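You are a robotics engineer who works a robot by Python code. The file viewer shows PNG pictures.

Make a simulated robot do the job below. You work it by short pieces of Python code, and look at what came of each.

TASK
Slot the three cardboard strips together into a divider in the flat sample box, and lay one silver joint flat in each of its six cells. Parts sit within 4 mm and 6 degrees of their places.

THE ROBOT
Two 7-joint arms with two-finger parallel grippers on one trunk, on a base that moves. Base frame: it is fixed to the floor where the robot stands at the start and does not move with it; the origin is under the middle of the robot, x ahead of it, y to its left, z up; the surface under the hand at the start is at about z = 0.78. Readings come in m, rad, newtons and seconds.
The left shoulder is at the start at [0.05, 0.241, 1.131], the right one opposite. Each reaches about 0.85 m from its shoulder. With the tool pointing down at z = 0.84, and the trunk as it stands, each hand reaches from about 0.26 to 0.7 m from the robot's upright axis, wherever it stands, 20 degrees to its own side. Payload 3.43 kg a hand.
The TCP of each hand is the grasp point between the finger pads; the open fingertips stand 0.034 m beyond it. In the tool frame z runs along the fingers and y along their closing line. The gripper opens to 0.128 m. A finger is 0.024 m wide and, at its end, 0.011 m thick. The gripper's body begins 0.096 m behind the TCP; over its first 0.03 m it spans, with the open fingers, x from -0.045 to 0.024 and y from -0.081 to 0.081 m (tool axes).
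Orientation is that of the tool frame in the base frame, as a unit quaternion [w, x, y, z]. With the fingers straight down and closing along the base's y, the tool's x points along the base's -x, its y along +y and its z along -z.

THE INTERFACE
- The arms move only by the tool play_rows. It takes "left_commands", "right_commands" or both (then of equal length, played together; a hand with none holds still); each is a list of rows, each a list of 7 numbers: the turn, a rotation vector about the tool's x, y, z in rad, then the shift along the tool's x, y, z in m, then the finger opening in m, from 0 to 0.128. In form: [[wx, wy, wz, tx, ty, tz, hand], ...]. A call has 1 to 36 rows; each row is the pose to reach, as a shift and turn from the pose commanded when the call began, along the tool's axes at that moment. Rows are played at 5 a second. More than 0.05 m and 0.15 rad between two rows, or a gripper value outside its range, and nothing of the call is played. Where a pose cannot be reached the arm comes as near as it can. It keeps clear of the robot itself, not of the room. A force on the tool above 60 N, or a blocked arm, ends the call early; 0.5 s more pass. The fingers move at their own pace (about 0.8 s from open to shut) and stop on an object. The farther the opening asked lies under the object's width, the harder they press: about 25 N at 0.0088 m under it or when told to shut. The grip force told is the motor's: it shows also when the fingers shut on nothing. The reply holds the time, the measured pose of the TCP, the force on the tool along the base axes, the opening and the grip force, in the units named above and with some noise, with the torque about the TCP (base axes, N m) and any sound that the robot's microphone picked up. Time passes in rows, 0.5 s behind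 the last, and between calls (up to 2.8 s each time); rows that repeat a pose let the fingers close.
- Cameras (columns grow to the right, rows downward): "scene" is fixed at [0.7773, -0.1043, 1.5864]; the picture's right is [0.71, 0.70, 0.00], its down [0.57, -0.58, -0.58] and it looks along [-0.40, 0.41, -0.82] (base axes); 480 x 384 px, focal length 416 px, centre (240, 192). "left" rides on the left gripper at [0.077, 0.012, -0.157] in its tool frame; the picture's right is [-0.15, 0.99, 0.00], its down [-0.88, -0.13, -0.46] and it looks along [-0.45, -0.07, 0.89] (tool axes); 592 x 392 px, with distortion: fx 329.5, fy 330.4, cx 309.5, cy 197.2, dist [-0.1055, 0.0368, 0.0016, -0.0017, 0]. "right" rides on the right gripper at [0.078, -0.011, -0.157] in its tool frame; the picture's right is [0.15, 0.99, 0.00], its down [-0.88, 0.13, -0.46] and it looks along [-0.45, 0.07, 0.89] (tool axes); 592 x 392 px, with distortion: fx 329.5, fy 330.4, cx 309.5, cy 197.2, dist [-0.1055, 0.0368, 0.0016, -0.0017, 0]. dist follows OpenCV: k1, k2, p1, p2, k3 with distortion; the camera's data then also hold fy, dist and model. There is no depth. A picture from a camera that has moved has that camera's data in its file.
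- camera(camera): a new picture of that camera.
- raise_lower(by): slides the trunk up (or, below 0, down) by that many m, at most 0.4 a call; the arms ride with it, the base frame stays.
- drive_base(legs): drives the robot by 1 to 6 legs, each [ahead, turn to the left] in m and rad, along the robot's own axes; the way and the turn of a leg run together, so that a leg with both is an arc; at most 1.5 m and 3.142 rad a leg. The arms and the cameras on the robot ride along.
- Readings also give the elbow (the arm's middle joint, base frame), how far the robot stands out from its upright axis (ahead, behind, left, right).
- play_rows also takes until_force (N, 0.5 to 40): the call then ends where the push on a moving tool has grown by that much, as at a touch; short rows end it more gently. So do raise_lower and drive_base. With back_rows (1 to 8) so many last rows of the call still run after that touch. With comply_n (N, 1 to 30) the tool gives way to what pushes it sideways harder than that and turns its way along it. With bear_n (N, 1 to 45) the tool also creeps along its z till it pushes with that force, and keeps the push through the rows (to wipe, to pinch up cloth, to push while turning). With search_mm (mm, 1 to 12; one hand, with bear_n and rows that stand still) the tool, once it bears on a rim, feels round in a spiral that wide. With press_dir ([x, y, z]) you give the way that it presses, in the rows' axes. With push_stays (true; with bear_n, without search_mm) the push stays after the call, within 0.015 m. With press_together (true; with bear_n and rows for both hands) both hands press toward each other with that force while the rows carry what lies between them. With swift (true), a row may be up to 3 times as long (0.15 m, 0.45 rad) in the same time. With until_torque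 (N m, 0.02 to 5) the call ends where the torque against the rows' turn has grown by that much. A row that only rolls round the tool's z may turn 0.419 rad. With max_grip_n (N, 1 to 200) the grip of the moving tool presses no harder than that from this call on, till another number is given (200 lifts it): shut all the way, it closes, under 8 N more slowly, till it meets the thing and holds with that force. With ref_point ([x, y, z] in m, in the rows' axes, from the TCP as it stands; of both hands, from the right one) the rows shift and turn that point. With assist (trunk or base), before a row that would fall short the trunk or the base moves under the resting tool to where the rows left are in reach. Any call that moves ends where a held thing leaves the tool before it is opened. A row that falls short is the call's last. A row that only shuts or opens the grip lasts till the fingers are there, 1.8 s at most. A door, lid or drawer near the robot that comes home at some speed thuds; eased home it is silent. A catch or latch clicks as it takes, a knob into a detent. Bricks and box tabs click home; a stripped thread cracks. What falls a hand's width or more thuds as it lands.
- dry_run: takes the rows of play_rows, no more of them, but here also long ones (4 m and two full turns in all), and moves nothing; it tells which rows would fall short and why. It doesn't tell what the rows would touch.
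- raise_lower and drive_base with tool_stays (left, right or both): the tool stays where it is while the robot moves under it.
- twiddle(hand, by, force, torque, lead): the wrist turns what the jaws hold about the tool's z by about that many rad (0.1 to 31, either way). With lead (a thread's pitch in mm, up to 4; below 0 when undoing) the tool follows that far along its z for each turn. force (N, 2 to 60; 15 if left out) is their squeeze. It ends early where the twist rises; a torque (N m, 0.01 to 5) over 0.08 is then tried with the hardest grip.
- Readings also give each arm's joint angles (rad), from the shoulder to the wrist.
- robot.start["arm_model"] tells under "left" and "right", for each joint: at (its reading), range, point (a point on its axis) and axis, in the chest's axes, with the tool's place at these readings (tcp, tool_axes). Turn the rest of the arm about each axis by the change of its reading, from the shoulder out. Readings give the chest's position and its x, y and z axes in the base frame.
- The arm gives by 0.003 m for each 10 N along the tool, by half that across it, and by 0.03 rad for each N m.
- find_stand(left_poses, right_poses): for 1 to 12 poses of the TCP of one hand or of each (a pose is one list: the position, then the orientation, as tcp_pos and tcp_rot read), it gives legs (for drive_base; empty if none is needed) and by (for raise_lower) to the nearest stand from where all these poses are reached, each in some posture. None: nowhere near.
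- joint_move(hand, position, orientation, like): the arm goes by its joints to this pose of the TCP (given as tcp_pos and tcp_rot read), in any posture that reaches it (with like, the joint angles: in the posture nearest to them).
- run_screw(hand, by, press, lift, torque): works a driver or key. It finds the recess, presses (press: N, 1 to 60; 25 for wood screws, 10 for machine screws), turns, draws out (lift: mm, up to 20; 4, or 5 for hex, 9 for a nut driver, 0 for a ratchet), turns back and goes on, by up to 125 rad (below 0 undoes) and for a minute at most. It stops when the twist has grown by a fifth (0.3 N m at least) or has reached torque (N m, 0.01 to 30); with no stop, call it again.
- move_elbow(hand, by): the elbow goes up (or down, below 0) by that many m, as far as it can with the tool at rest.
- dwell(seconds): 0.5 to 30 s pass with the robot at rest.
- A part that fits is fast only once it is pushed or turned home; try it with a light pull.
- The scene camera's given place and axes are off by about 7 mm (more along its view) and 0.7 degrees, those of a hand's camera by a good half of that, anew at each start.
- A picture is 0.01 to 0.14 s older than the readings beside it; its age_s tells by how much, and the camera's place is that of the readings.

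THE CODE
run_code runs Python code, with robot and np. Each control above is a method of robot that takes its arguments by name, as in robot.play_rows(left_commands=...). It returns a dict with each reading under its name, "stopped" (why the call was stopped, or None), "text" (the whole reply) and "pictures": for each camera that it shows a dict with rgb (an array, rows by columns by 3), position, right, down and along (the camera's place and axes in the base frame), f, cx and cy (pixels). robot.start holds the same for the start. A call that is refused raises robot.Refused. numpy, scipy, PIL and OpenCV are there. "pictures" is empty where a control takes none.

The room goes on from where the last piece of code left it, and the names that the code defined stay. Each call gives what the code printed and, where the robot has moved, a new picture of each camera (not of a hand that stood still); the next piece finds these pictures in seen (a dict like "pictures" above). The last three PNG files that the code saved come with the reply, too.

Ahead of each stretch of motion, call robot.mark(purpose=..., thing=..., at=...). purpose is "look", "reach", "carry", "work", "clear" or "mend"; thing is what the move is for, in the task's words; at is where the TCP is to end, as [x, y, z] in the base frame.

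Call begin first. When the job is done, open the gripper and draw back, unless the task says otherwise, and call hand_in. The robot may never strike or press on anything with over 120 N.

Request:
begin()

```text
The code runs in /workdir/runs/start0.
time_s: 0.0
left_tcp_pos: [0.3549, 0.4886, 1.0444]
left_tcp_rot: [0.001, -0.001, 1.0, 0.001]
left_wrist_force: [-0.9, 0.9, -0.6]
left_moment: [0.02, 0.02, 0.01]
left_grip_width: 0.128
left_finger_force: 0.3
left_joint angles: [0.101, 1.953, 0.056, 1.758, 1.976, -1.649, 0.197]
left_elbow: [0.0554, 0.5262, 1.2472]
right_tcp_pos: [0.3725, 0.0055, 1.0995]
right_tcp_rot: [0.0, -0.001, 1.0, 0.0]
right_wrist_force: [0.9, 0.2, 0.2]
right_moment: [0.02, 0.02, 0.01]
right_grip_width: 0.1282
right_finger_force: 0.1
right_joint angles: [1.792, 0.141, -1.164, 1.6, -1.316, 1.991, -1.583]
right_elbow: [0.349, -0.2677, 1.206]
trunk travel left (down, up): [-0.302, 0.099]
robot x, y, heading: [-0.0001, 0.0016, -0.001]
stands out: [0.422, 0.28, 0.592, 0.328]
chest position: [0.0001, 0.0001, 1.131]
chest axes: [[1.0, 0.0, 0.0], [0.0, 1.0, 0.0], [0.0, 0.0, 1.0]]
at 0 s; pictures: scene, right, left
```

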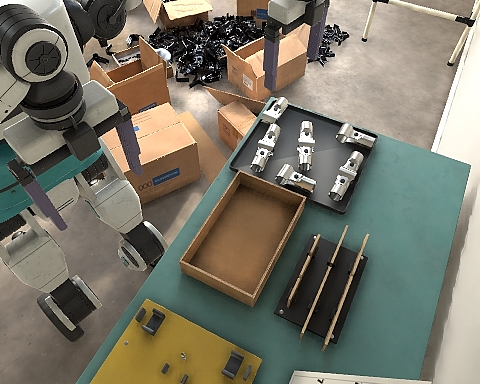

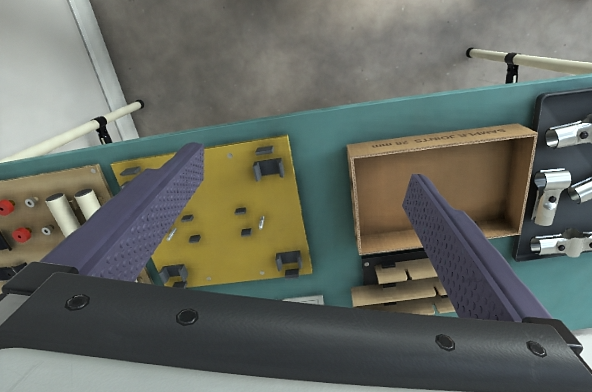

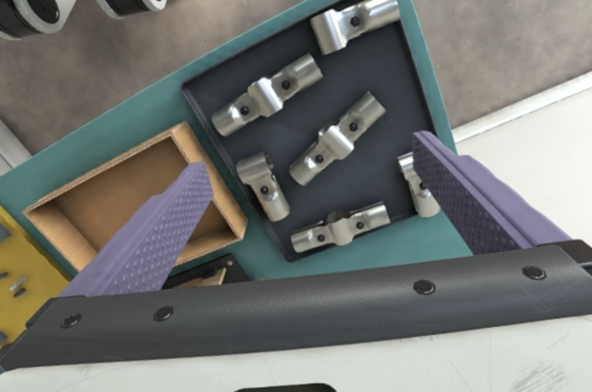

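```python
import cv2, json
from PIL import Image
S=robot.start
print(S.keys())
for k,p in S['pictures'].items():
    print(k,{a:(b if a!='rgb' else b.shape) for a,b in p.items()})
print(S['arm_model'])
def save(p,name,box=None,s=3):
    im=p['rgb'] if isinstance(p,dict) else p
    if box is not None: im=im[box[1]:box[3],box[0]:box[2]]
    im=cv2.resize(np.ascontiguousarray(im),None,fx=s,fy=s,interpolation=cv2.INTER_CUBIC)
    Image.fromarray(im).save(name)
save(S['pictures']['scene'],'a.png',(160,80,400,370),5)
save(S['pictures']['right'],'b.png',(320,80,592,340),4)
save(S['pictures']['left'],'c.png',(0,0,480,320),3)
```

```text
dict_keys(['stopped', 'text', 'time_s', 'left_tcp_pos', 'left_tcp_rot', 'left_wrist_force', 'left_moment', 'left_grip_width', 'left_finger_force', 'left_joint angles', 'left_elbow', 'right_tcp_pos', 'right_tcp_rot', 'right_wrist_force', 'right_moment', 'right_grip_width', 'right_finger_force', 'right_joint angles', 'right_elbow', 'trunk travel left (down, up)', 'robot x, y, heading', 'stands out', 'chest position', 'chest axes', 'pictures', 'arm_model'])
scene {'position': array([ 0.7773, -0.1043,  1.5864]), 'right': array([0.7143, 0.6998, 0.    ]), 'down': array([ 0.5708, -0.5827, -0.5785]), 'along': array([-0.4048,  0.4132, -0.8157]), 'f': 416.0, 'cx': 240.0, 'cy': 192.0, 'age_s': 0.049, 'rgb': (384, 480, 3)}
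right {'position': array([ 0.2951, -0.0069,  1.255 ]), 'right': array([-0.1491,  0.9888, -0.0012]), 'down': array([0.8803, 0.1333, 0.4553]), 'along': array([ 0.4504,  0.0668, -0.8903]), 'f': 329.5, 'cx': 309.5, 'cy': 197.2, 'fy': 330.4, 'dist': array([-0.1055,  0.0368,  0.0016, -0.0017,  0.    ]), 'model': 'radial', 'age_s': 0.054, 'rgb': (392, 592, 3)}
left {'position': array([0.2771, 0.4994, 1.201 ]), 'right': array([1.448e-01, 9.895e-01, 5.000e-04]), 'down': array([ 0.8802, -0.1291,  0.4568]), 'along': array([ 0.452 , -0.0657, -0.8896]), 'f': 329.5, 'cx': 309.5, 'cy': 197.2, 'fy': 330.4, 'dist': array([-0.1055,  0.0368,  0.0016, -0.0017,  0.    ]), 'model': 'radial', 'age_s': 0.032, 'rgb': (392, 592, 3)}
{'left': {'at': [0.10088, 1.95337, 0.0555, 1.75807, 1.97501, -1.64969, 0.19652], 'range': [[-1.15192, 2.96706], [-0.40143, 2.56563], [-2.56563, 2.56563], [0.03491, 2.51327], [-2.86234, 2.86234], [-2.00713, 2.00713], [-3.00197, 3.00197]], 'point': [[0.05, 0.1767, 0.0], [0.05, 0.2411, 0.0], [0.0465, 0.3274, 0.0345], [0.0581, 0.5283, 0.1182], [0.1549, 0.528, 0.1337], [0.3544, 0.4886, 0.15], [0.3545, 0.4886, 0.095]], 'axis': [[0.0, -1.0, 0.0], [0.9949, 0.0, 0.1008], [0.0376, -0.9277, -0.3714], [0.1485, 0.3727, -0.916], [-0.9779, 0.193, -0.08], [-0.1935, -0.9811, -0.0013], [-0.0014, -0.001, 1.0]], 'slides': [False, False, False, False, False, False, False], 'tcp': [0.3547, 0.4888, -0.086], 'tool_axes': [[-1.0, -0.0018, -0.0014], [-0.0018, 1.0, 0.001], [0.0014, 0.001, -1.0]]}, 'right': {'at': [1.79245, 0.14172, -1.16379, 1.60099, -1.31598, 1.99107, -1.58214], 'range': [[-1.15192, 2.96706], [-0.40143, 2.56563], [-2.56563, 2.56563], [0.03491, 2.51327], [-2.86234, 2.86234], [-2.00713, 2.00713], [-3.00197, 3.00197]], 'point': [[0.05, -0.1768, 0.0], [0.05, -0.2412, 0.0], [0.1398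, -0.2543, 0.0202], [0.3502, -0.2668, 0.0758], [0.3705, -0.1814, 0.1196], [0.3726, 0.0048, 0.2028], [0.3726, 0.0048, 0.1478]], 'axis': [[0.0, -1.0, 0.0], [0.2199, 0.0, -0.9755], [0.9657, -0.1413, 0.2177], [-0.2565, -0.3919, 0.8835], [0.0103, 0.9129, 0.408], [-0.9999, 0.0112, 0.0], [0.0, 0.0, -1.0]], 'slides': [False, False, False, False, False, False, False], 'tcp': [0.3726, 0.0048, -0.0332], 'tool_axes': [[-1.0, -0.0001, 0.0], [-0.0001, 1.0, 0.0], [0.0, 0.0, -1.0]]}}
at 0 s; pictures: a.png, b.png, c.png
```

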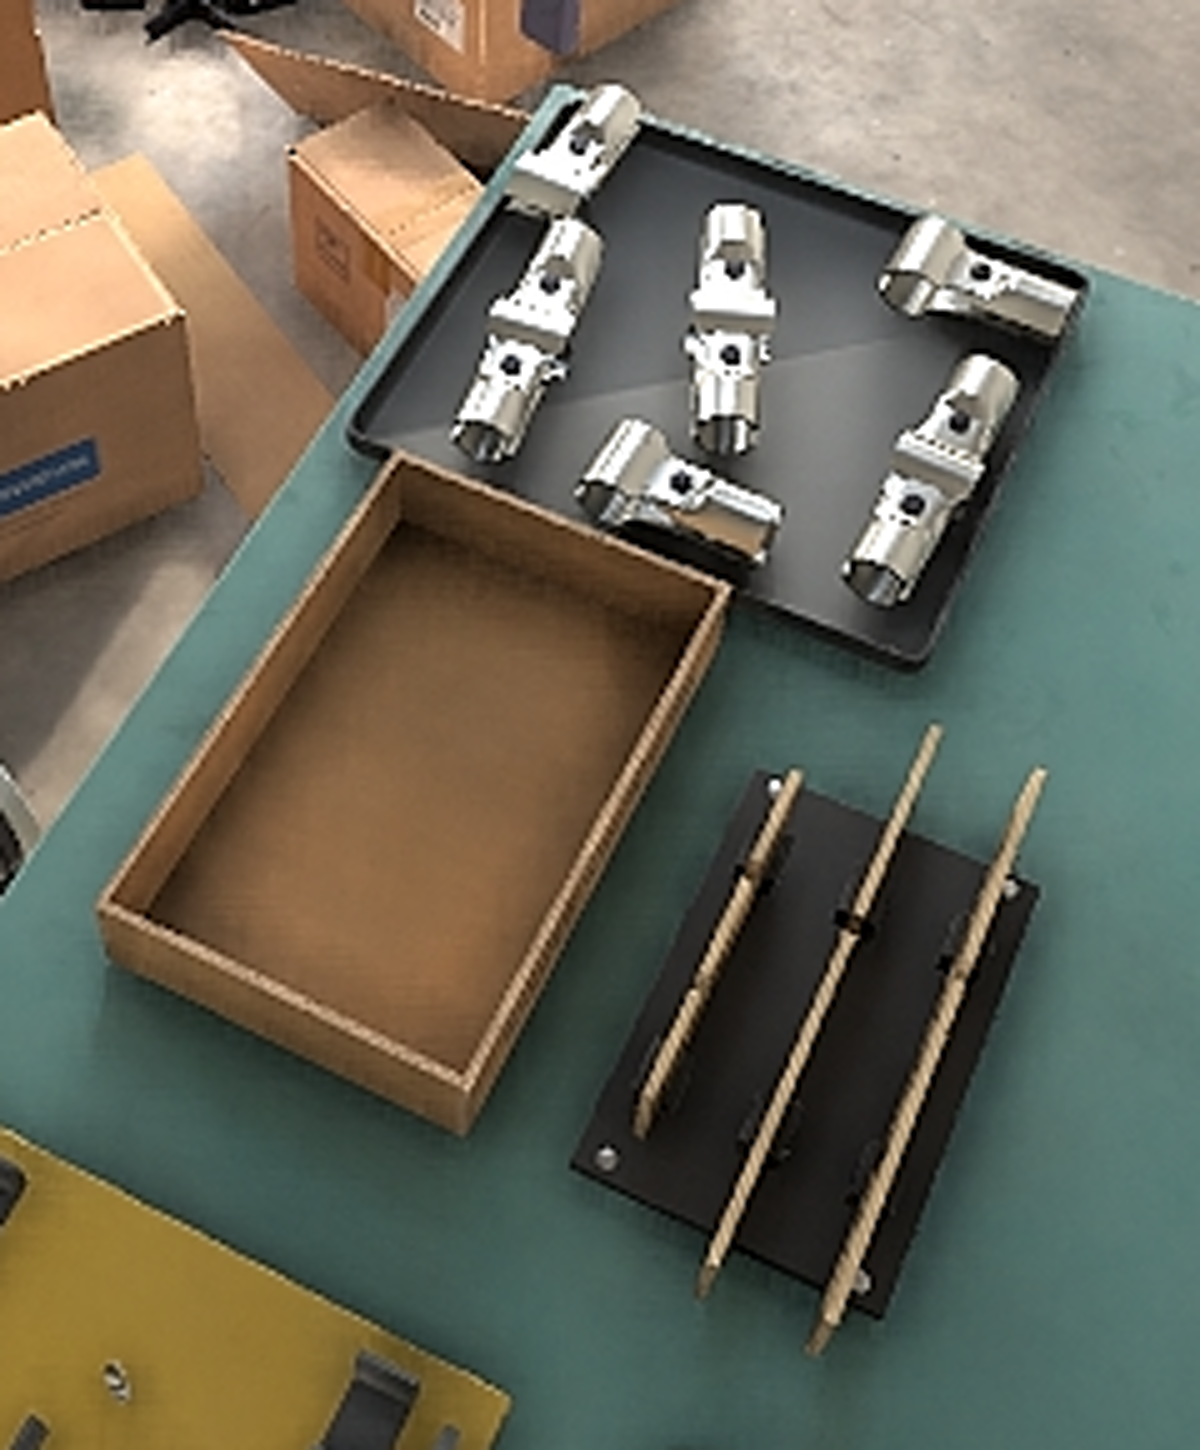

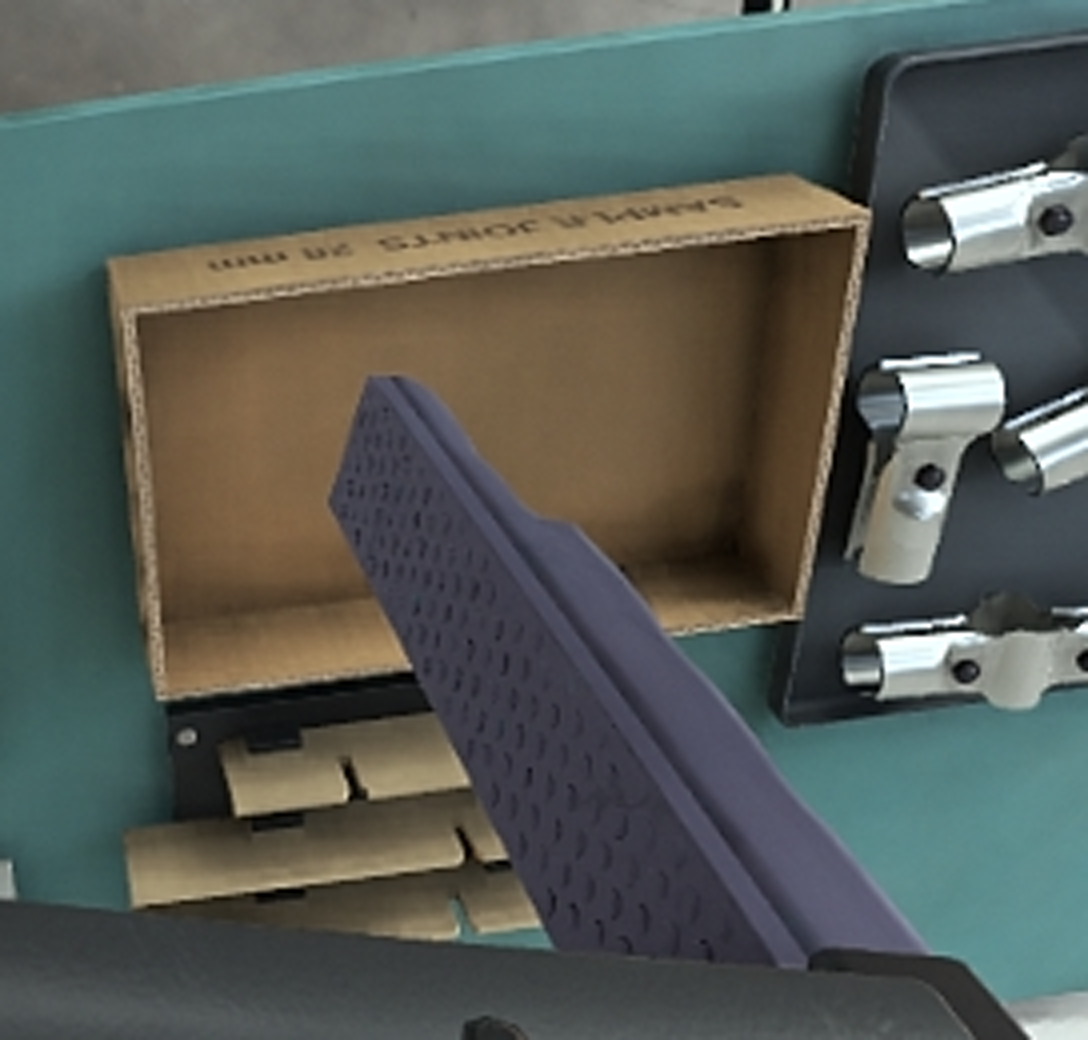

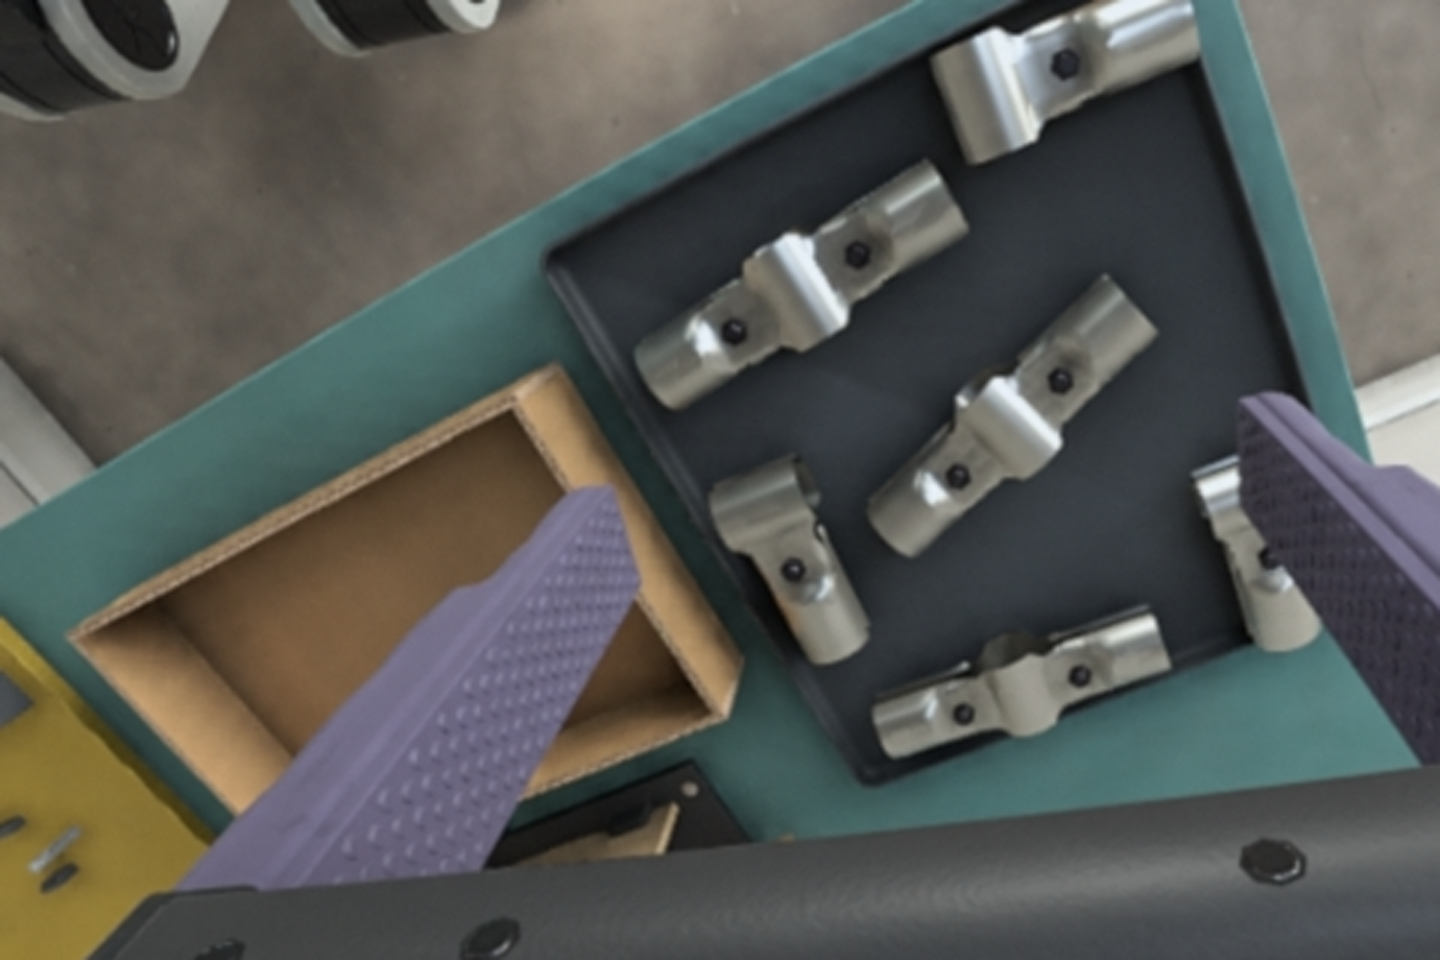

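```python
from scipy.spatial.transform import Rotation as Rot, Slerp
from scipy.optimize import least_squares
np.set_printoptions(precision=4,suppress=True,linewidth=160)
def KD(p):
    K=np.array([[p['f'],0,p['cx']],[0,p.get('fy',p['f']),p['cy']],[0,0,1.]])
    return K,np.array(p.get('dist',np.zeros(5)),float)
def camR(p):
    M=np.array([p['right'],p['down'],p['along']],float).T
    u,s,vt=np.linalg.svd(M); return u@vt
def ray(p,uv):
    K,D=KD(p)
    n=cv2.undistortPointsIter(np.array([[uv]],float),K,D,None,None,(3,50,1e-9))[0,0]
    d=camR(p)@np.array([n[0],n[1],1.]); return np.array(p['position'],float),d/np.linalg.norm(d)
def onz(p,uv,z):
    o,d=ray(p,uv); return o+d*(z-o[2])/d[2]
def proj(p,X):
    K,D=KD(p); X=np.atleast_2d(X)
    Xc=(X-np.array(p['position']))@camR(p)
    return cv2.projectPoints(Xc.astype(float),np.zeros(3),np.zeros(3),K,D)[0][:,0]
def tri(obs):
    A=np.zeros((3,3));b=np.zeros(3)
    for p,uv in obs:
        o,d=ray(p,uv);M=np.eye(3)-np.outer(d,d);A+=M;b+=M@o
    X=np.linalg.solve(A,b)
    return X,[np.round(proj(p,X)[0]-uv,1) for p,uv in obs]
P0=S['pictures']; sc,r0,l0=P0['scene'],P0['right'],P0['left']
def un(x,y,box,s): return (box[0]+(x+.5)/s-.5, box[1]+(y+.5)/s-.5)
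A=lambda x,y:(sc,un(x,y,(160,80),5)); B=lambda x,y:(r0,un(x,y,(320,80),4)); C=lambda x,y:(l0,un(x,y,(0,0),3))
for n,o in dict(nr=[A(98,908),B(122,306),C(68,637)],nl=[A(396,450),B(868,210),C(517,392)],fl=[A(732,586),B(802,617),C(726,720)],fr=[A(467,1092),B(158,700)],
  bolt1=[A(511,364),B(1056,218),C(734,330)],bolt2=[A(682,483),B(930,476),C(794,570)],bolt3=[A(913,503),B(965,670),C(963,713)],
  s_r=[A(642,1112),B(235,816)],s_l=[A(797,772),C(675,805)],m_r=[A(706,1268),B(132,907)],s_slot=[A(697,990),B(356,802)],m_slot=[A(852,922),B(472,865)],f_slot=[A(958,977),B(463,935)],
  screw=[A(607,1158),B(187,737)],screw2=[A(775,786),C(690,789)],nr_bot=[A(107,960),B(108,260)]).items():
    print(n,*tri(o))
ims=[robot.camera(camera='scene') for i in range(8)]
print(ims[0].keys())
avg=np.mean([i['pictures']['scene']['rgb'].astype(float) for i in ims],0).astype(np.uint8)
save(avg,'a.png',(265,215,385,360),9)
ims=[robot.camera(camera='right') for i in range(6)]
avr=np.mean([i['pictures']['right']['rgb'].astype(float) for i in ims],0).astype(np.uint8)
save(avr,'b.png',(340,240,470,325),10)
```

```text
nr [0.435  0.0724 0.8283] [array([0.2, 1. ]), array([ 1.9, -3.4]), array([-0.6,  2.8])]
nl [0.3583 0.3228 0.8284] [array([1., 1.]), array([ 2.6, -3.4]), array([-1.2,  2.3])]
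fl [0.5186 0.3697 0.8315] [array([0.7, 1. ]), array([ 2. , -2.4]), array([-0.9,  2.1])]
fr [0.5935 0.1171 0.8392] [array([-0.3,  0.4]), array([0.6, 0.2])]
bolt1 [0.3514 0.4096 0.8119] [array([0.9, 0.9]), array([ 2.7, -3. ]), array([-1. ,  2.2])]
bolt2 [0.4581 0.4116 0.8119] [array([0.8, 0.9]), array([ 2.2, -2.7]), array([-1. ,  2.2])]
bolt3 [0.5431 0.4754 0.8132] [array([0.6, 1.4]), array([ 2.8, -2.4]), array([-0.9,  2.3])]
s_r [0.6452 0.1589 0.8408] [array([ 0.5, -0.7]), array([-0.9, -0.3])]
s_l [0.5847 0.327  0.8048] [array([-2.6,  0.3]), array([2.8, 2.1])]
m_r [0.699  0.1286 0.8437] [array([-0.1,  0.1]), array([0.2, 0. ])]
s_slot [0.6294 0.2076 0.8433] [array([-0. ,  0.1]), array([0.1, 0. ])]
m_slot [0.6552 0.2688 0.8456] [array([-0.5,  0.8]), array([1.1, 0.3])]
f_slot [0.6978 0.2804 0.8432] [array([-0.4,  0.7]), array([0.8, 0.3])]
screw [0.6403 0.1469 0.7989] [array([-0.6,  0.7]), array([0.9, 0.3])]
screw2 [0.5821 0.3277 0.7897] [array([ 0.1, -0. ]), array([-0.1, -0.1])]
nr_bot [0.4363 0.0694 0.7905] [array([-0.1,  0.1]), array([0.2, 0.1])]
dict_keys(['stopped', 'text', 'taken', 'pictures'])
at 0 s; pictures: a.png, b.png
```

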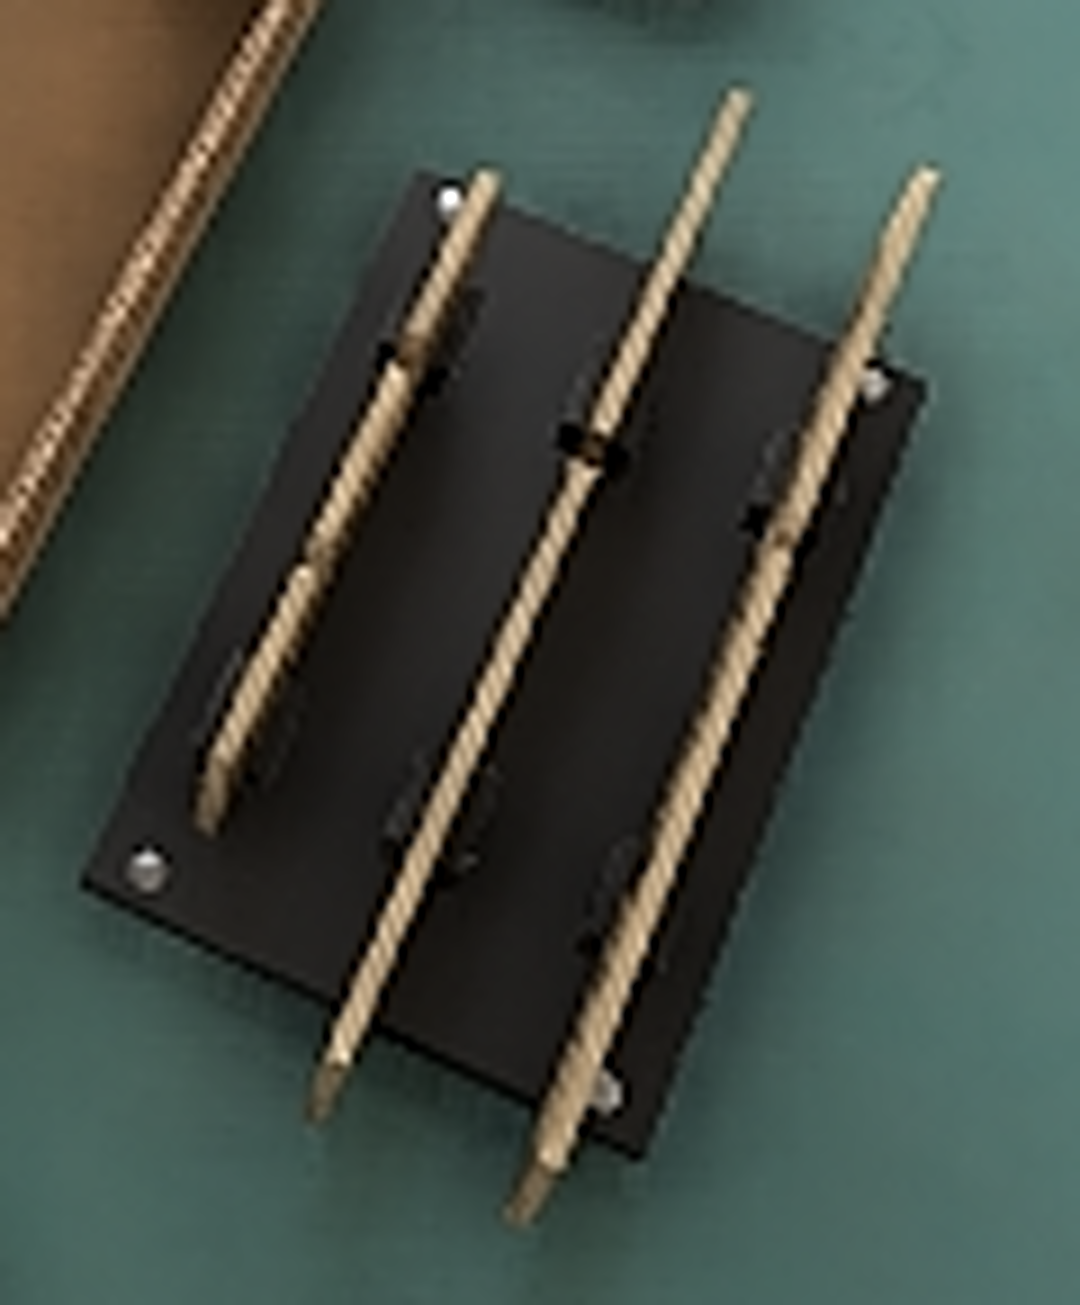

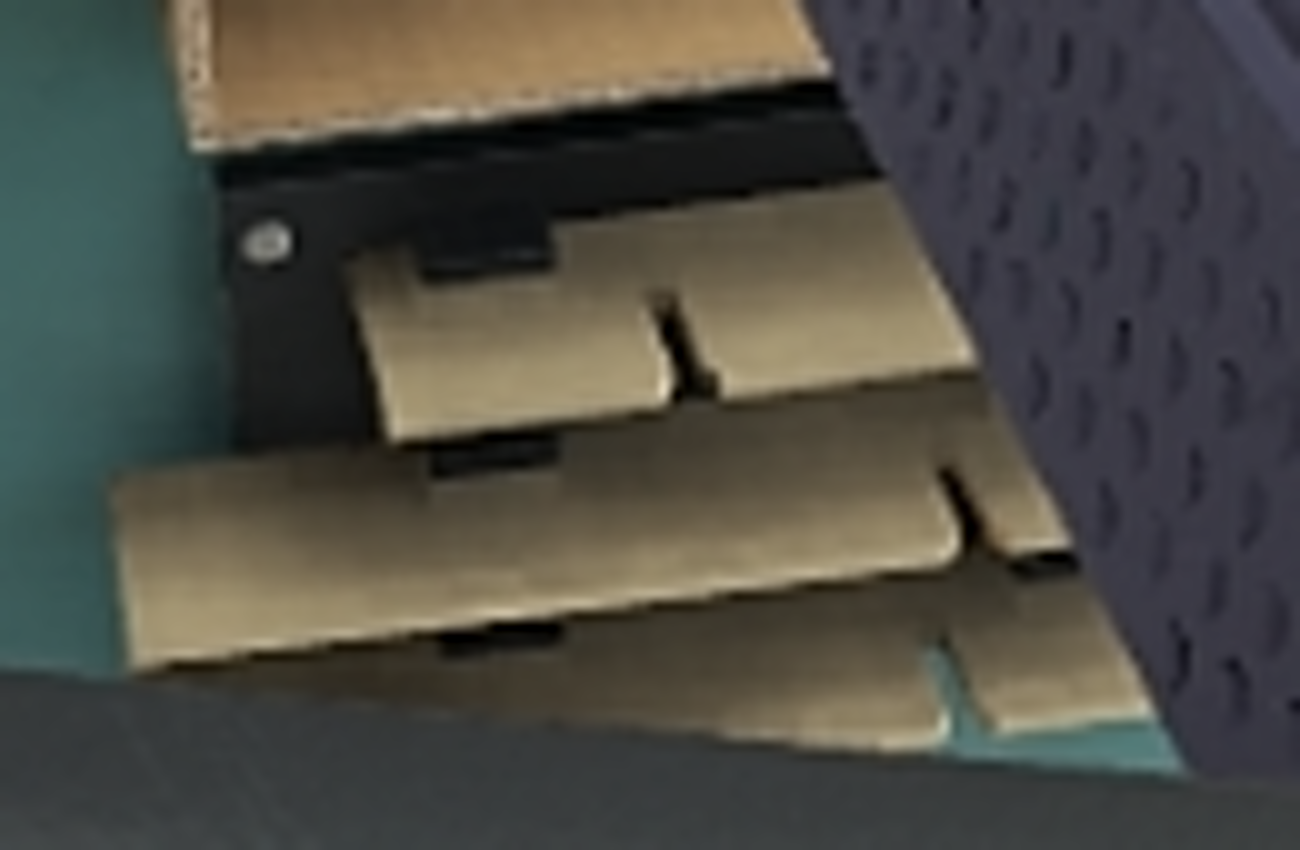

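```python
def grab(cam,n=6):
    ps=[robot.camera(camera=cam)['pictures'][cam] for i in range(n)]
    p=dict(ps[-1]); p['rgb']=np.round(np.mean([q['rgb'].astype(float) for q in ps],0)).astype(np.uint8)
    for k in ['position','right','down','along']: p[k]=np.mean([q[k] for q in ps],0)
    p['sd']=np.std([q['position'] for q in ps],0); p['cam']=cam
    return p
sc=grab('scene',10); l0=grab('left'); r0=grab('right')
print(l0['sd'],l0['position'],r0['position'])
def grid(p,name,box,s,pts=None,step=10,gam=1.0):
    im=p['rgb'][box[1]:box[3],box[0]:box[2]]
    im=(255*(im/255.)**gam).astype(np.uint8)
    im=cv2.resize(np.ascontiguousarray(im),None,fx=s,fy=s,interpolation=cv2.INTER_CUBIC)
    if pts is not None:
        for q in pts:
            c=(int(round((q[0]-box[0]+.5)*s-.5)),int(round((q[1]-box[1]+.5)*s-.5)))
            cv2.drawMarker(im,c,(255,0,0),cv2.MARKER_CROSS,9,1)
    Image.fromarray(im).save(name)
grid(l0,'a.png',(200,0,450,270),5,gam=0.8)
grid(r0,'b.png',(500,100,592,270),8,gam=0.8)
grid(sc,'c.png',(0,0,480,384),3,gam=0.8)
for uv,z in [((140,245),0.07),((68,310),0.07),((165,250),0.07),((108,160),0.78),((108,160),0.5),((108,160),0.3),((78,382),0.78),((270,97),0.78),((470,165),0.78)]: print(uv,z,onz(sc,uv,z))
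```

```text
[0. 0. 0.] [0.2771 0.4994 1.201 ] [ 0.2951 -0.0069  1.255 ]
(140, 245) 0.07 [-0.0817  0.1868  0.07  ]
(68, 310) 0.07 [-0.0558 -0.1684  0.07  ]
(165, 250) 0.07 [0.0092 0.2439 0.07  ]
(108, 160) 0.78 [0.0711 0.1425 0.78  ]
(108, 160) 0.5 [-0.1741  0.2281  0.5   ]
(108, 160) 0.3 [-0.3493  0.2893  0.3   ]
(78, 382) 0.78 [ 0.462 -0.198  0.78 ]
(270, 97) 0.78 [0.2067 0.5997 0.78  ]
(470, 165) 0.78 [0.7287 0.7641 0.78  ]
at 0 s; pictures: a.png, b.png, c.png
```

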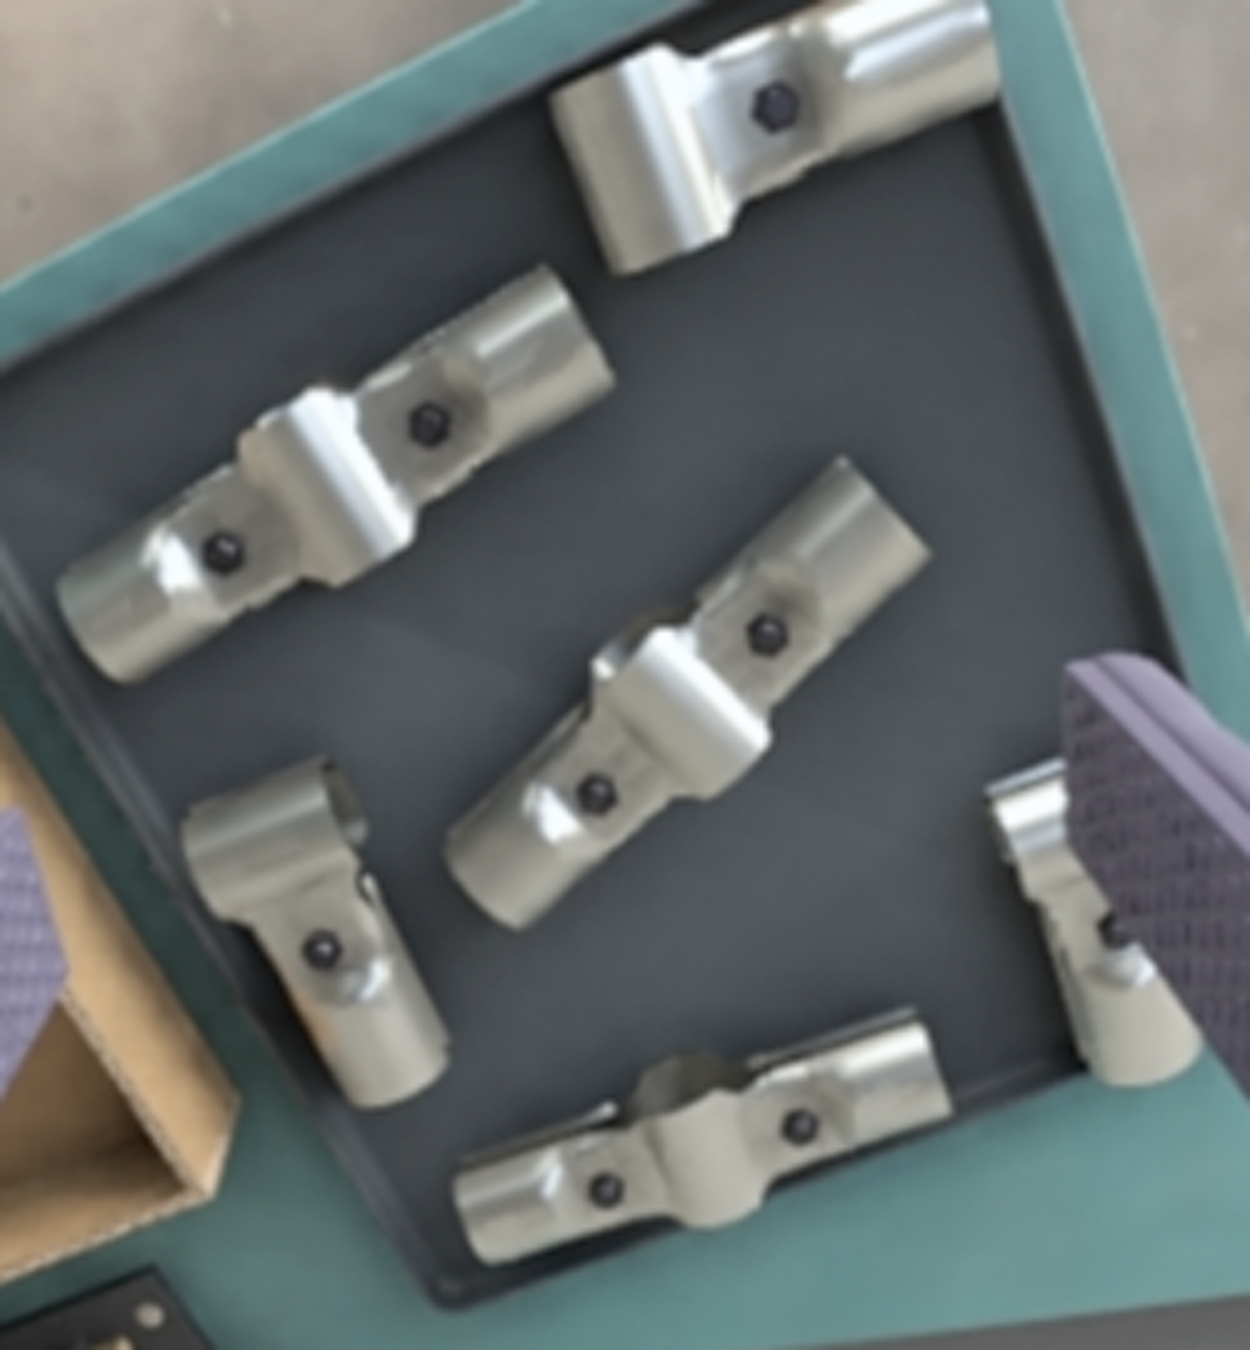

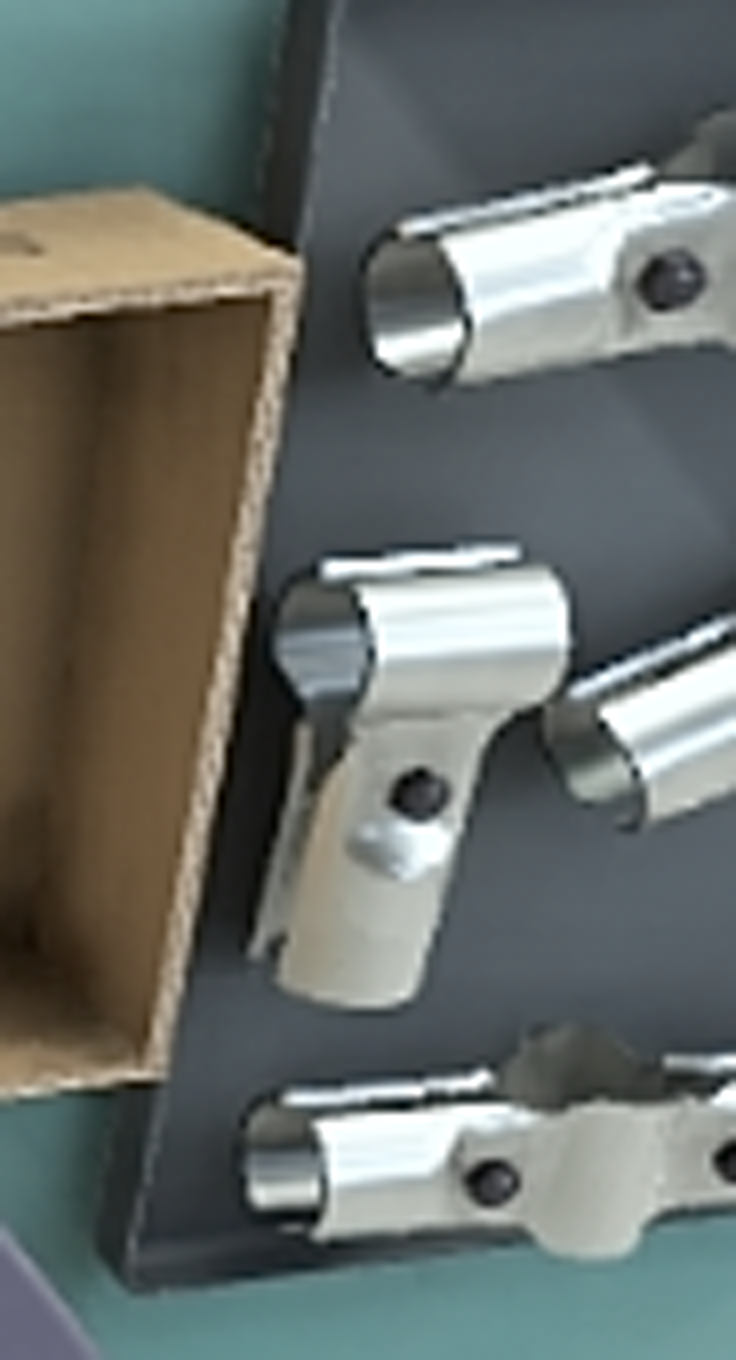

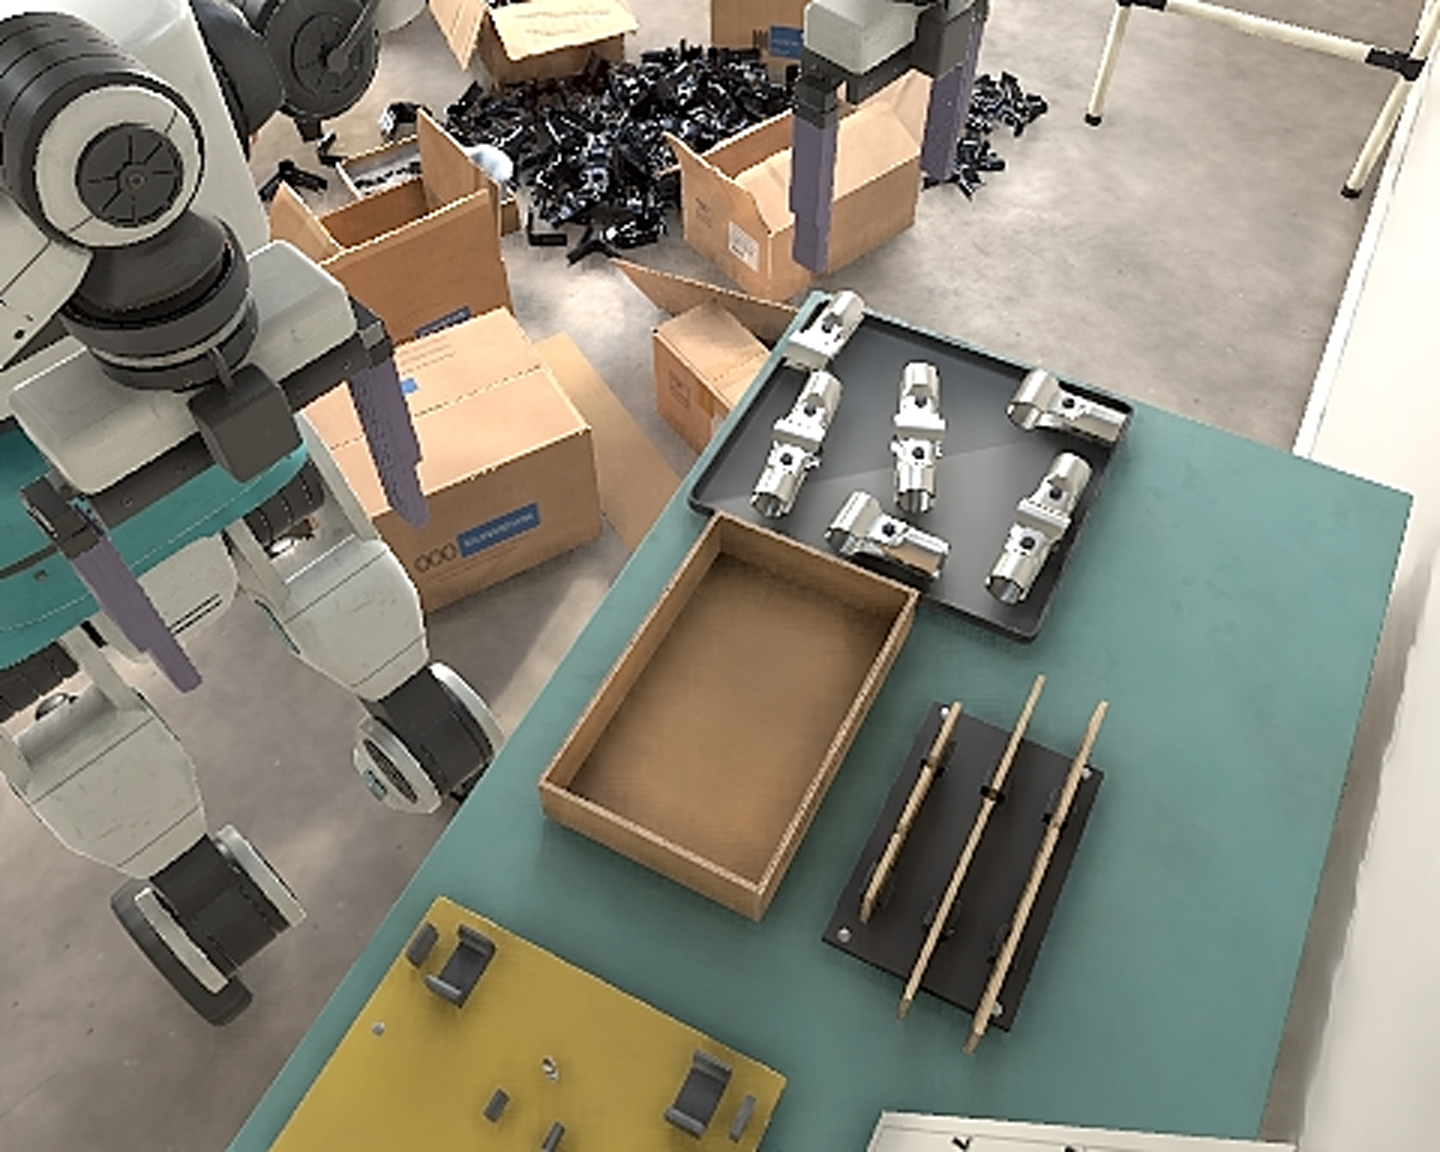

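```python
C2=lambda x,y:(l0,un(x,y,(200,0),5)); B2=lambda x,y:(r0,un(x,y,(500,100),8)); A3=lambda x,y:(sc,un(x,y,(0,0),3)); A9=lambda x,y:(sc,un(x,y,(265,215),9)); B10=lambda x,y:(r0,un(x,y,(340,240),10))
OBS=dict(nr=[A(98,908),B(122,306),C(68,637)],nl=[A(396,450),B2(303,262),C(517,392)],fl=[A(732,586),B2(166,1080),C2(212,1200)],fr=[A(468,1090),B10(190,153)],
 b1=[A(511,364),B2(671,279),C2(224,552)],b2=[A(682,483),B2(419,795),C2(322,950)],b3=[A(913,503),B2(491,1181),C2(605,1190)],
 b4=[A(549,283),C2(429,426)],b5=[A(579,145),C2(776,107)],b6=[A(731,354),C2(596,795)],b7=[A(735,267),C2(768,635)],b8=[A(958,422),C2(800,1127)],b9=[A(981,272),C2(1117,930)],
 s_r=[A9(218,762),B10(390,443)],m_r=[A9(337,1062),B10(130,670)],screw=[A9(147,866),B10(267,242)],screw2=[A9(449,198),C2(150,1315)],nr_bot=[A(107,960),B(108,260)])
CAL={k:np.zeros(6) for k in ['scene','left','right']}
def cor(p,cal=None):
    c=(cal or CAL)[p['cam']]; R=camR(p); q=dict(p)
    q['position']=np.array(p['position'])+R@c[:3]; R=R@Rot.from_rotvec(c[3:]).as_matrix()
    q['right'],q['down'],q['along']=R.T; return q
def ba(OBS,extra=None):
    names=list(OBS); X0=np.array([tri([(cor(p),uv) for p,uv in OBS[n]])[0] for n in names])
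    sig={'scene':[.004,.004,.008,.007,.007,.007],'left':[.0023,.0023,.004,.004,.004,.004],'right':[.0023,.0023,.004,.004,.004,.004]}
    def f(x):
        cal={k:x[6*i:6*i+6] for i,k in enumerate(CAL)}; X=dict(zip(names,x[18:].reshape(-1,3)))
        r=[cal[k]/sig[k] for k in cal]; cache={}
        for n in names:
            for p,uv in OBS[n]:
                if id(p) not in cache: cache[id(p)]=cor(p,cal)
                r.append((proj(cache[id(p)],X[n])[0]-uv)/0.4)
        if extra: r.append(extra(X,cal))
        return np.concatenate(r)
    s=least_squares(f,np.r_[np.concatenate(list(CAL.values())),X0.ravel()],x_scale=0.001,loss='soft_l1')
    return {k:s.x[6*i:6*i+6] for i,k in enumerate(CAL)},dict(zip(names,s.x[18:].reshape(-1,3))),s
def extra(X,cal):
    zb=np.array([X['b%d'%i][2] for i in range(1,10)]); zr=np.array([X[k][2] for k in ['nr','nl','fl','fr']])
    return np.r_[(zb-zb.mean())/.0005,(zr-zr.mean())/.0005,(X['screw'][2]-X['screw2'][2])/.0005]
CAL,X,s=ba(OBS,extra)
print(CAL,s.cost)
for k,v in X.items(): print(k,v)
n=np.linalg.norm
print(n(X['nr']-X['nl']),n(X['fr']-X['fl']),n(X['nr']-X['fr']),n(X['nl']-X['fl']))
zc=X['b1'][2]-0.013
L=lambda x,y,z=zc:onz(cor(l0),C2(x,y)[1],z)
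print('cross len',n(L(548,265)-L(57,585)),'tube w',n(L(548,265)-L(616,380)),n(L(845,457)-L(931,552)),'mid w',n(L(272,402,zc+.015)-L(380,560,zc+.015)),'neck',n(L(355,385)-L(420,505)))
print('T len',n(L(590,185)-L(990,20)),'T w',n(L(552,97)-L(622,276)))
zs=X['s_r'][2]
Sx=lambda x,y:onz(cor(sc),A9(x,y)[1],zs)
for a,b,c in [((218,762),(488,172),(402,360)),((337,1062),(740,90),(590,450)),((550,1162),(927,168),(781,545))]:
    print(Sx(*a),Sx(*b),n(Sx(*a)-Sx(*b)),n(Sx(*c)-Sx(*b)))
```

```text
{'scene': array([ 0.0009,  0.0003, -0.0024, -0.0033,  0.0007,  0.0052]), 'left': array([-0.0001,  0.0019,  0.    , -0.0002, -0.0022, -0.0047]), 'right': array([ 0.0005, -0.0027, -0.0001,  0.0048,  0.0021, -0.0004])} 10.073769926607735
nr [0.4349 0.0714 0.8284]
nl [0.3584 0.3225 0.8283]
fl [0.5196 0.37   0.8289]
fr [0.5943 0.1188 0.8288]
b1 [0.3517 0.4091 0.8101]
b2 [0.4585 0.4111 0.81  ]
b3 [0.5441 0.4757 0.81  ]
b4 [0.3301 0.4623 0.8102]
b5 [0.2741 0.5478 0.81  ]
b6 [0.4253 0.4887 0.8102]
b7 [0.3902 0.5354 0.8102]
b8 [0.5308 0.5323 0.8101]
b9 [0.4817 0.6209 0.81  ]
s_r [0.6448 0.163  0.8337]
m_r [0.7019 0.1317 0.8332]
screw [0.6407 0.1489 0.7886]
screw2 [0.5857 0.3256 0.7887]
nr_bot [0.4341 0.0709 0.7792]
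0.2624667223819096 0.2620742821583005 0.1662453441199488 0.16811120932696838
cross len 0.14280489151109202 tube w 0.03014460849708793 0.032201338215971695 mid w 0.04319313234675899 neck 0.03169969440714219
T len 0.09442186042050003 T w 0.041087669973199806
[0.6449 0.1622 0.8337] [0.5985 0.3129 0.8337] 0.15768998932743225 0.05367096436478887
[0.702  0.1314 0.8337] [0.6272 0.3711 0.8337] 0.2511194382094362 0.10259354590120344
[0.7443 0.1454 0.8337] [0.6704 0.384  0.8337] 0.24974190816411193 0.10463139450901975
at 0 s; pictures: none, as the robot has not moved
```

```python
AM=S['arm_model']
def fk(h,q):
    m=AM[h]; R=np.eye(3); t=np.zeros(3); pts=[]
    for i in range(7):
        a=np.array(m['axis'][i]);a/=np.linalg.norm(a);p=np.array(m['point'][i])
        pts.append(R@p+t)
        Ri=Rot.from_rotvec(a*(q[i]-m['at'][i])).as_matrix()
        t=R@(p-Ri@p)+t; R=R@Ri
    return R@np.array(m['tcp'])+t, R@np.array(m['tool_axes']).T, np.array(pts)
def Rz(a): return Rot.from_euler('z',a,degrees=True).as_matrix()
R0=np.diag([-1.,1,-1])
def down(yaw): return Rz(yaw)@R0
def quat(R):
    q=Rot.from_matrix(R).as_quat(); return [float(q[3]),*map(float,q[:3])]
def q2R(q): return Rot.from_quat([*q[1:],q[0]]).as_matrix()
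def pose(p,R): return [*map(float,p),*quat(R)]
Lp=[pose([.707,.265,.85],down(-73)),pose([.707,.265,.95],down(-73)),pose([.45,.215,.845],down(-73)),pose([.274,.548,.83],down(-70)),pose([.48,.62,.83],down(17))]
Rp=[pose([.47,.245,.845],down(17)),pose([.47,.245,.93],down(17))]
print(robot.find_stand(left_poses=Lp,right_poses=Rp)['text'])
for uv in [(0,222),(40,200),(80,178),(103,158),(85,75),(57,0)]:
    print(uv,[onz(cor(sc),uv,z)[:2] for z in (0.7,0.8,0.9,1.0,1.1)])
for h in AM:
    p,R,pts=fk(h,AM[h]['at']); print(h,n(pts[3]-pts[1]),n(pts[5]-pts[3]),n(p-pts[5]))
print(robot.camera(camera='left')['text'])
```

```text
legs: [[0.0, 0.321], [0.2372, 0.0], [0.0, -0.059]]
by: 0.0
(0, 222) [array([-0.024 , -0.1384]), array([ 0.0664, -0.1346]), array([ 0.1568, -0.1308]), array([ 0.2473, -0.127 ]), array([ 0.3377, -0.1233])]
(40, 200) [array([-0.0115, -0.0343]), array([ 0.0775, -0.0423]), array([ 0.1665, -0.0502]), array([ 0.2555, -0.0582]), array([ 0.3445, -0.0661])]
(80, 178) [array([0.0019, 0.0776]), array([0.0894, 0.057 ]), array([0.1769, 0.0365]), array([0.2644, 0.016 ]), array([ 0.3519, -0.0046])]
(103, 158) [array([-0.0116,  0.1611]), array([0.0774, 0.1312]), array([0.1664, 0.1012]), array([0.2554, 0.0713]), array([0.3444, 0.0413])]
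(85, 75) [array([-0.3465,  0.326 ]), array([-0.2198,  0.2775]), array([-0.093,  0.229]), array([0.0337, 0.1805]), array([0.1604, 0.132 ])]
(57, 0) [array([-0.8021,  0.5026]), array([-0.6241,  0.4342]), array([-0.4461,  0.3658]), array([-0.2681,  0.2975]), array([-0.09  ,  0.2291])]
left 0.3106777912886597 0.30063436264006815 0.23600027542356808
right 0.3106783545726995 0.3006614707607212 0.23600000000000002
taken
at 0 s; pictures: scene
```

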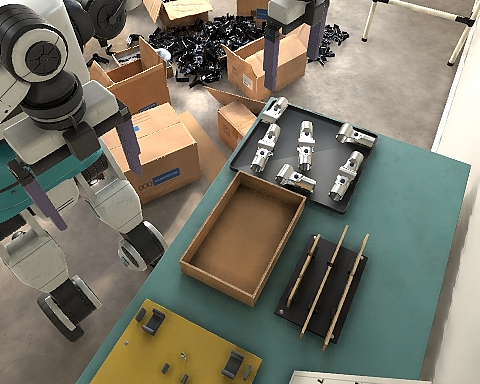

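```python
def rel(p0,R0_,p,R,w): return [*map(float,Rot.from_matrix(R0_.T@R).as_rotvec()),*map(float,R0_.T@(np.array(p)-p0)),float(w)]
CMD={h:(np.array(S[h+'_tcp_pos']),q2R(S[h+'_tcp_rot']),0.128) for h in ('left','right')}
def inb(p,R,d,hd):
    pos=np.array([d*np.cos(hd/2),d*np.sin(hd/2),0]); Rb=Rz(np.degrees(hd)); return Rb.T@(np.array(p)-pos),Rb.T@R
for d,hd in [(0.12,0.15),(0.15,0.2)]:
    print('==',d,hd)
    for h,Ps in (('left',Lp),('right',Rp)):
        for P in Ps:
            p,R=inb(P[:3],q2R(P[3:]),d,hd)
            r=robot.dry_run(**{h+'_commands':[rel(*CMD[h][:2],p,R,0.05)]})
            print(h,p,r['text'].replace('\n',' | '))
```

```text
== 0.12 0.15
left [0.619  0.1654 0.85  ] left hand would fall short: row 1 (row 1: joint 1, 2 at its end (1 is at the shoulder); short by 0.123 m and 0.367 rad; another posture of the arm reaches the last pose; with assist the robot looks for a place from which the rows are in reach)
left [0.619  0.1654 0.95  ] left hand would fall short: row 1 (row 1: joint 1, 2 at its end (1 is at the shoulder); short by 0.099 m and 0.314 rad; another posture of the arm reaches the last pose; with assist the robot looks for a place from which the rows are in reach)
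left [0.3574 0.1543 0.845 ] every row is in reach
left [0.2332 0.5099 0.83  ] every row is in reach
left [0.4476 0.5503 0.83  ] every row is in reach
right [0.3817 0.181  0.845 ] right hand would fall short: row 1 (row 1: the arm would meet the robot's body; short by 0.022 m and 0.017 rad; no clear posture reaches the last pose from here; it does with the tool turned by [0.157, 0.209, 0.0] rad about the base axes; with assist the robot looks for a place from which the rows are in reach)
right [0.3817 0.181  0.93  ] right hand would fall short: row 1 (row 1: the arm would meet the robot's body; short by 0.02 m and 0.017 rad; no clear posture reaches the last pose from here; it does with the tool turned by [0.157, 0.209, 0.0] rad about the base axes; with assist the robot looks for a place from which the rows are in reach)
== 0.15 0.2
left [0.5963 0.1342 0.85  ] left hand would fall short: row 1 (row 1: joint 1, 2 at its end (1 is at the shoulder); short by 0.124 m and 0.384 rad; another posture of the arm reaches the last pose; with assist the robot looks for a place from which the rows are in reach)
left [0.5963 0.1342 0.95  ] left hand would fall short: row 1 (row 1: joint 1, 2 at its end (1 is at the shoulder); short by 0.101 m and 0.332 rad; another posture of the arm reaches the last pose; with assist the robot looks for a place from which the rows are in reach)
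left [0.3345 0.1363 0.845 ] every row is in reach
left [0.2282 0.4976 0.83  ] every row is in reach
left [0.4444 0.5273 0.83  ] every row is in reach
right [0.3601 0.1617 0.845 ] every row is in reach
right [0.3601 0.1617 0.93  ] every row is in reach
at 0 s; pictures: scene
```

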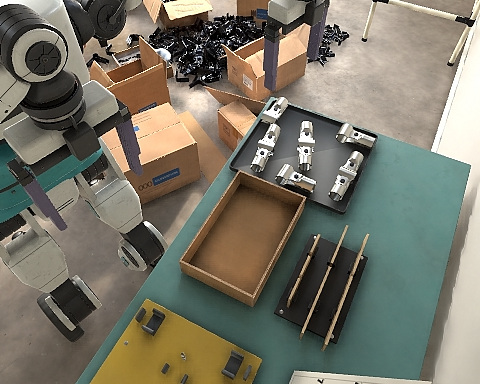

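```python
print([onz(cor(sc),uv,0)[:2] for uv in [(142,204),(200,179),(210,183),(222,140)]], onz(cor(r0),(470,52),0))
robot.mark(purpose='reach',thing='first long cardboard strip',at=[0.372,0.58,1.045])
r=robot.drive_base(legs=[[0.15,0.25]])
print(r['text'])
```

```text
[array([-0.2785,  0.3348]), array([-0.1929,  0.6168]), array([-0.1413,  0.6337]), array([-0.2958,  0.8648])] [0.2496 0.5762 0.    ]
time_s: 1.8
left_tcp_pos: [0.3687, 0.5786, 1.0451]
left_tcp_rot: [0.001, -0.125, 0.992, 0.001]
left_wrist_force: [0.1, 0.4, 0.1]
left_moment: [0.02, -0.03, -0.03]
left_grip_width: 0.128
left_finger_force: 0.0
left_joint angles: [0.099, 1.953, 0.056, 1.758, 1.976, -1.649, 0.197]
left_elbow: [0.0725, 0.547, 1.2502]
right_tcp_pos: [0.5068, 0.1162, 1.0978]
right_tcp_rot: [0.0, -0.125, 0.992, 0.0]
right_wrist_force: [-0.5, 0.3, -0.3]
right_moment: [0.0, -0.03, -0.04]
right_grip_width: 0.1282
right_finger_force: 0.0
right_joint angles: [1.792, 0.14, -1.164, 1.6, -1.316, 1.991, -1.581]
right_elbow: [0.5544, -0.1532, 1.2064]
trunk travel left (down, up): [-0.302, 0.099]
robot x, y, heading: [0.1447, 0.0161, 0.249]
stands out: [0.422, 0.28, 0.592, 0.328]
chest position: [0.1464, 0.018, 1.1298]
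chest axes: [[0.9689, 0.2476, 0.0002], [-0.2476, 0.9689, 0.0001], [-0.0001, -0.0002, 1.0]]
at 2 s; pictures: scene, right, left
```

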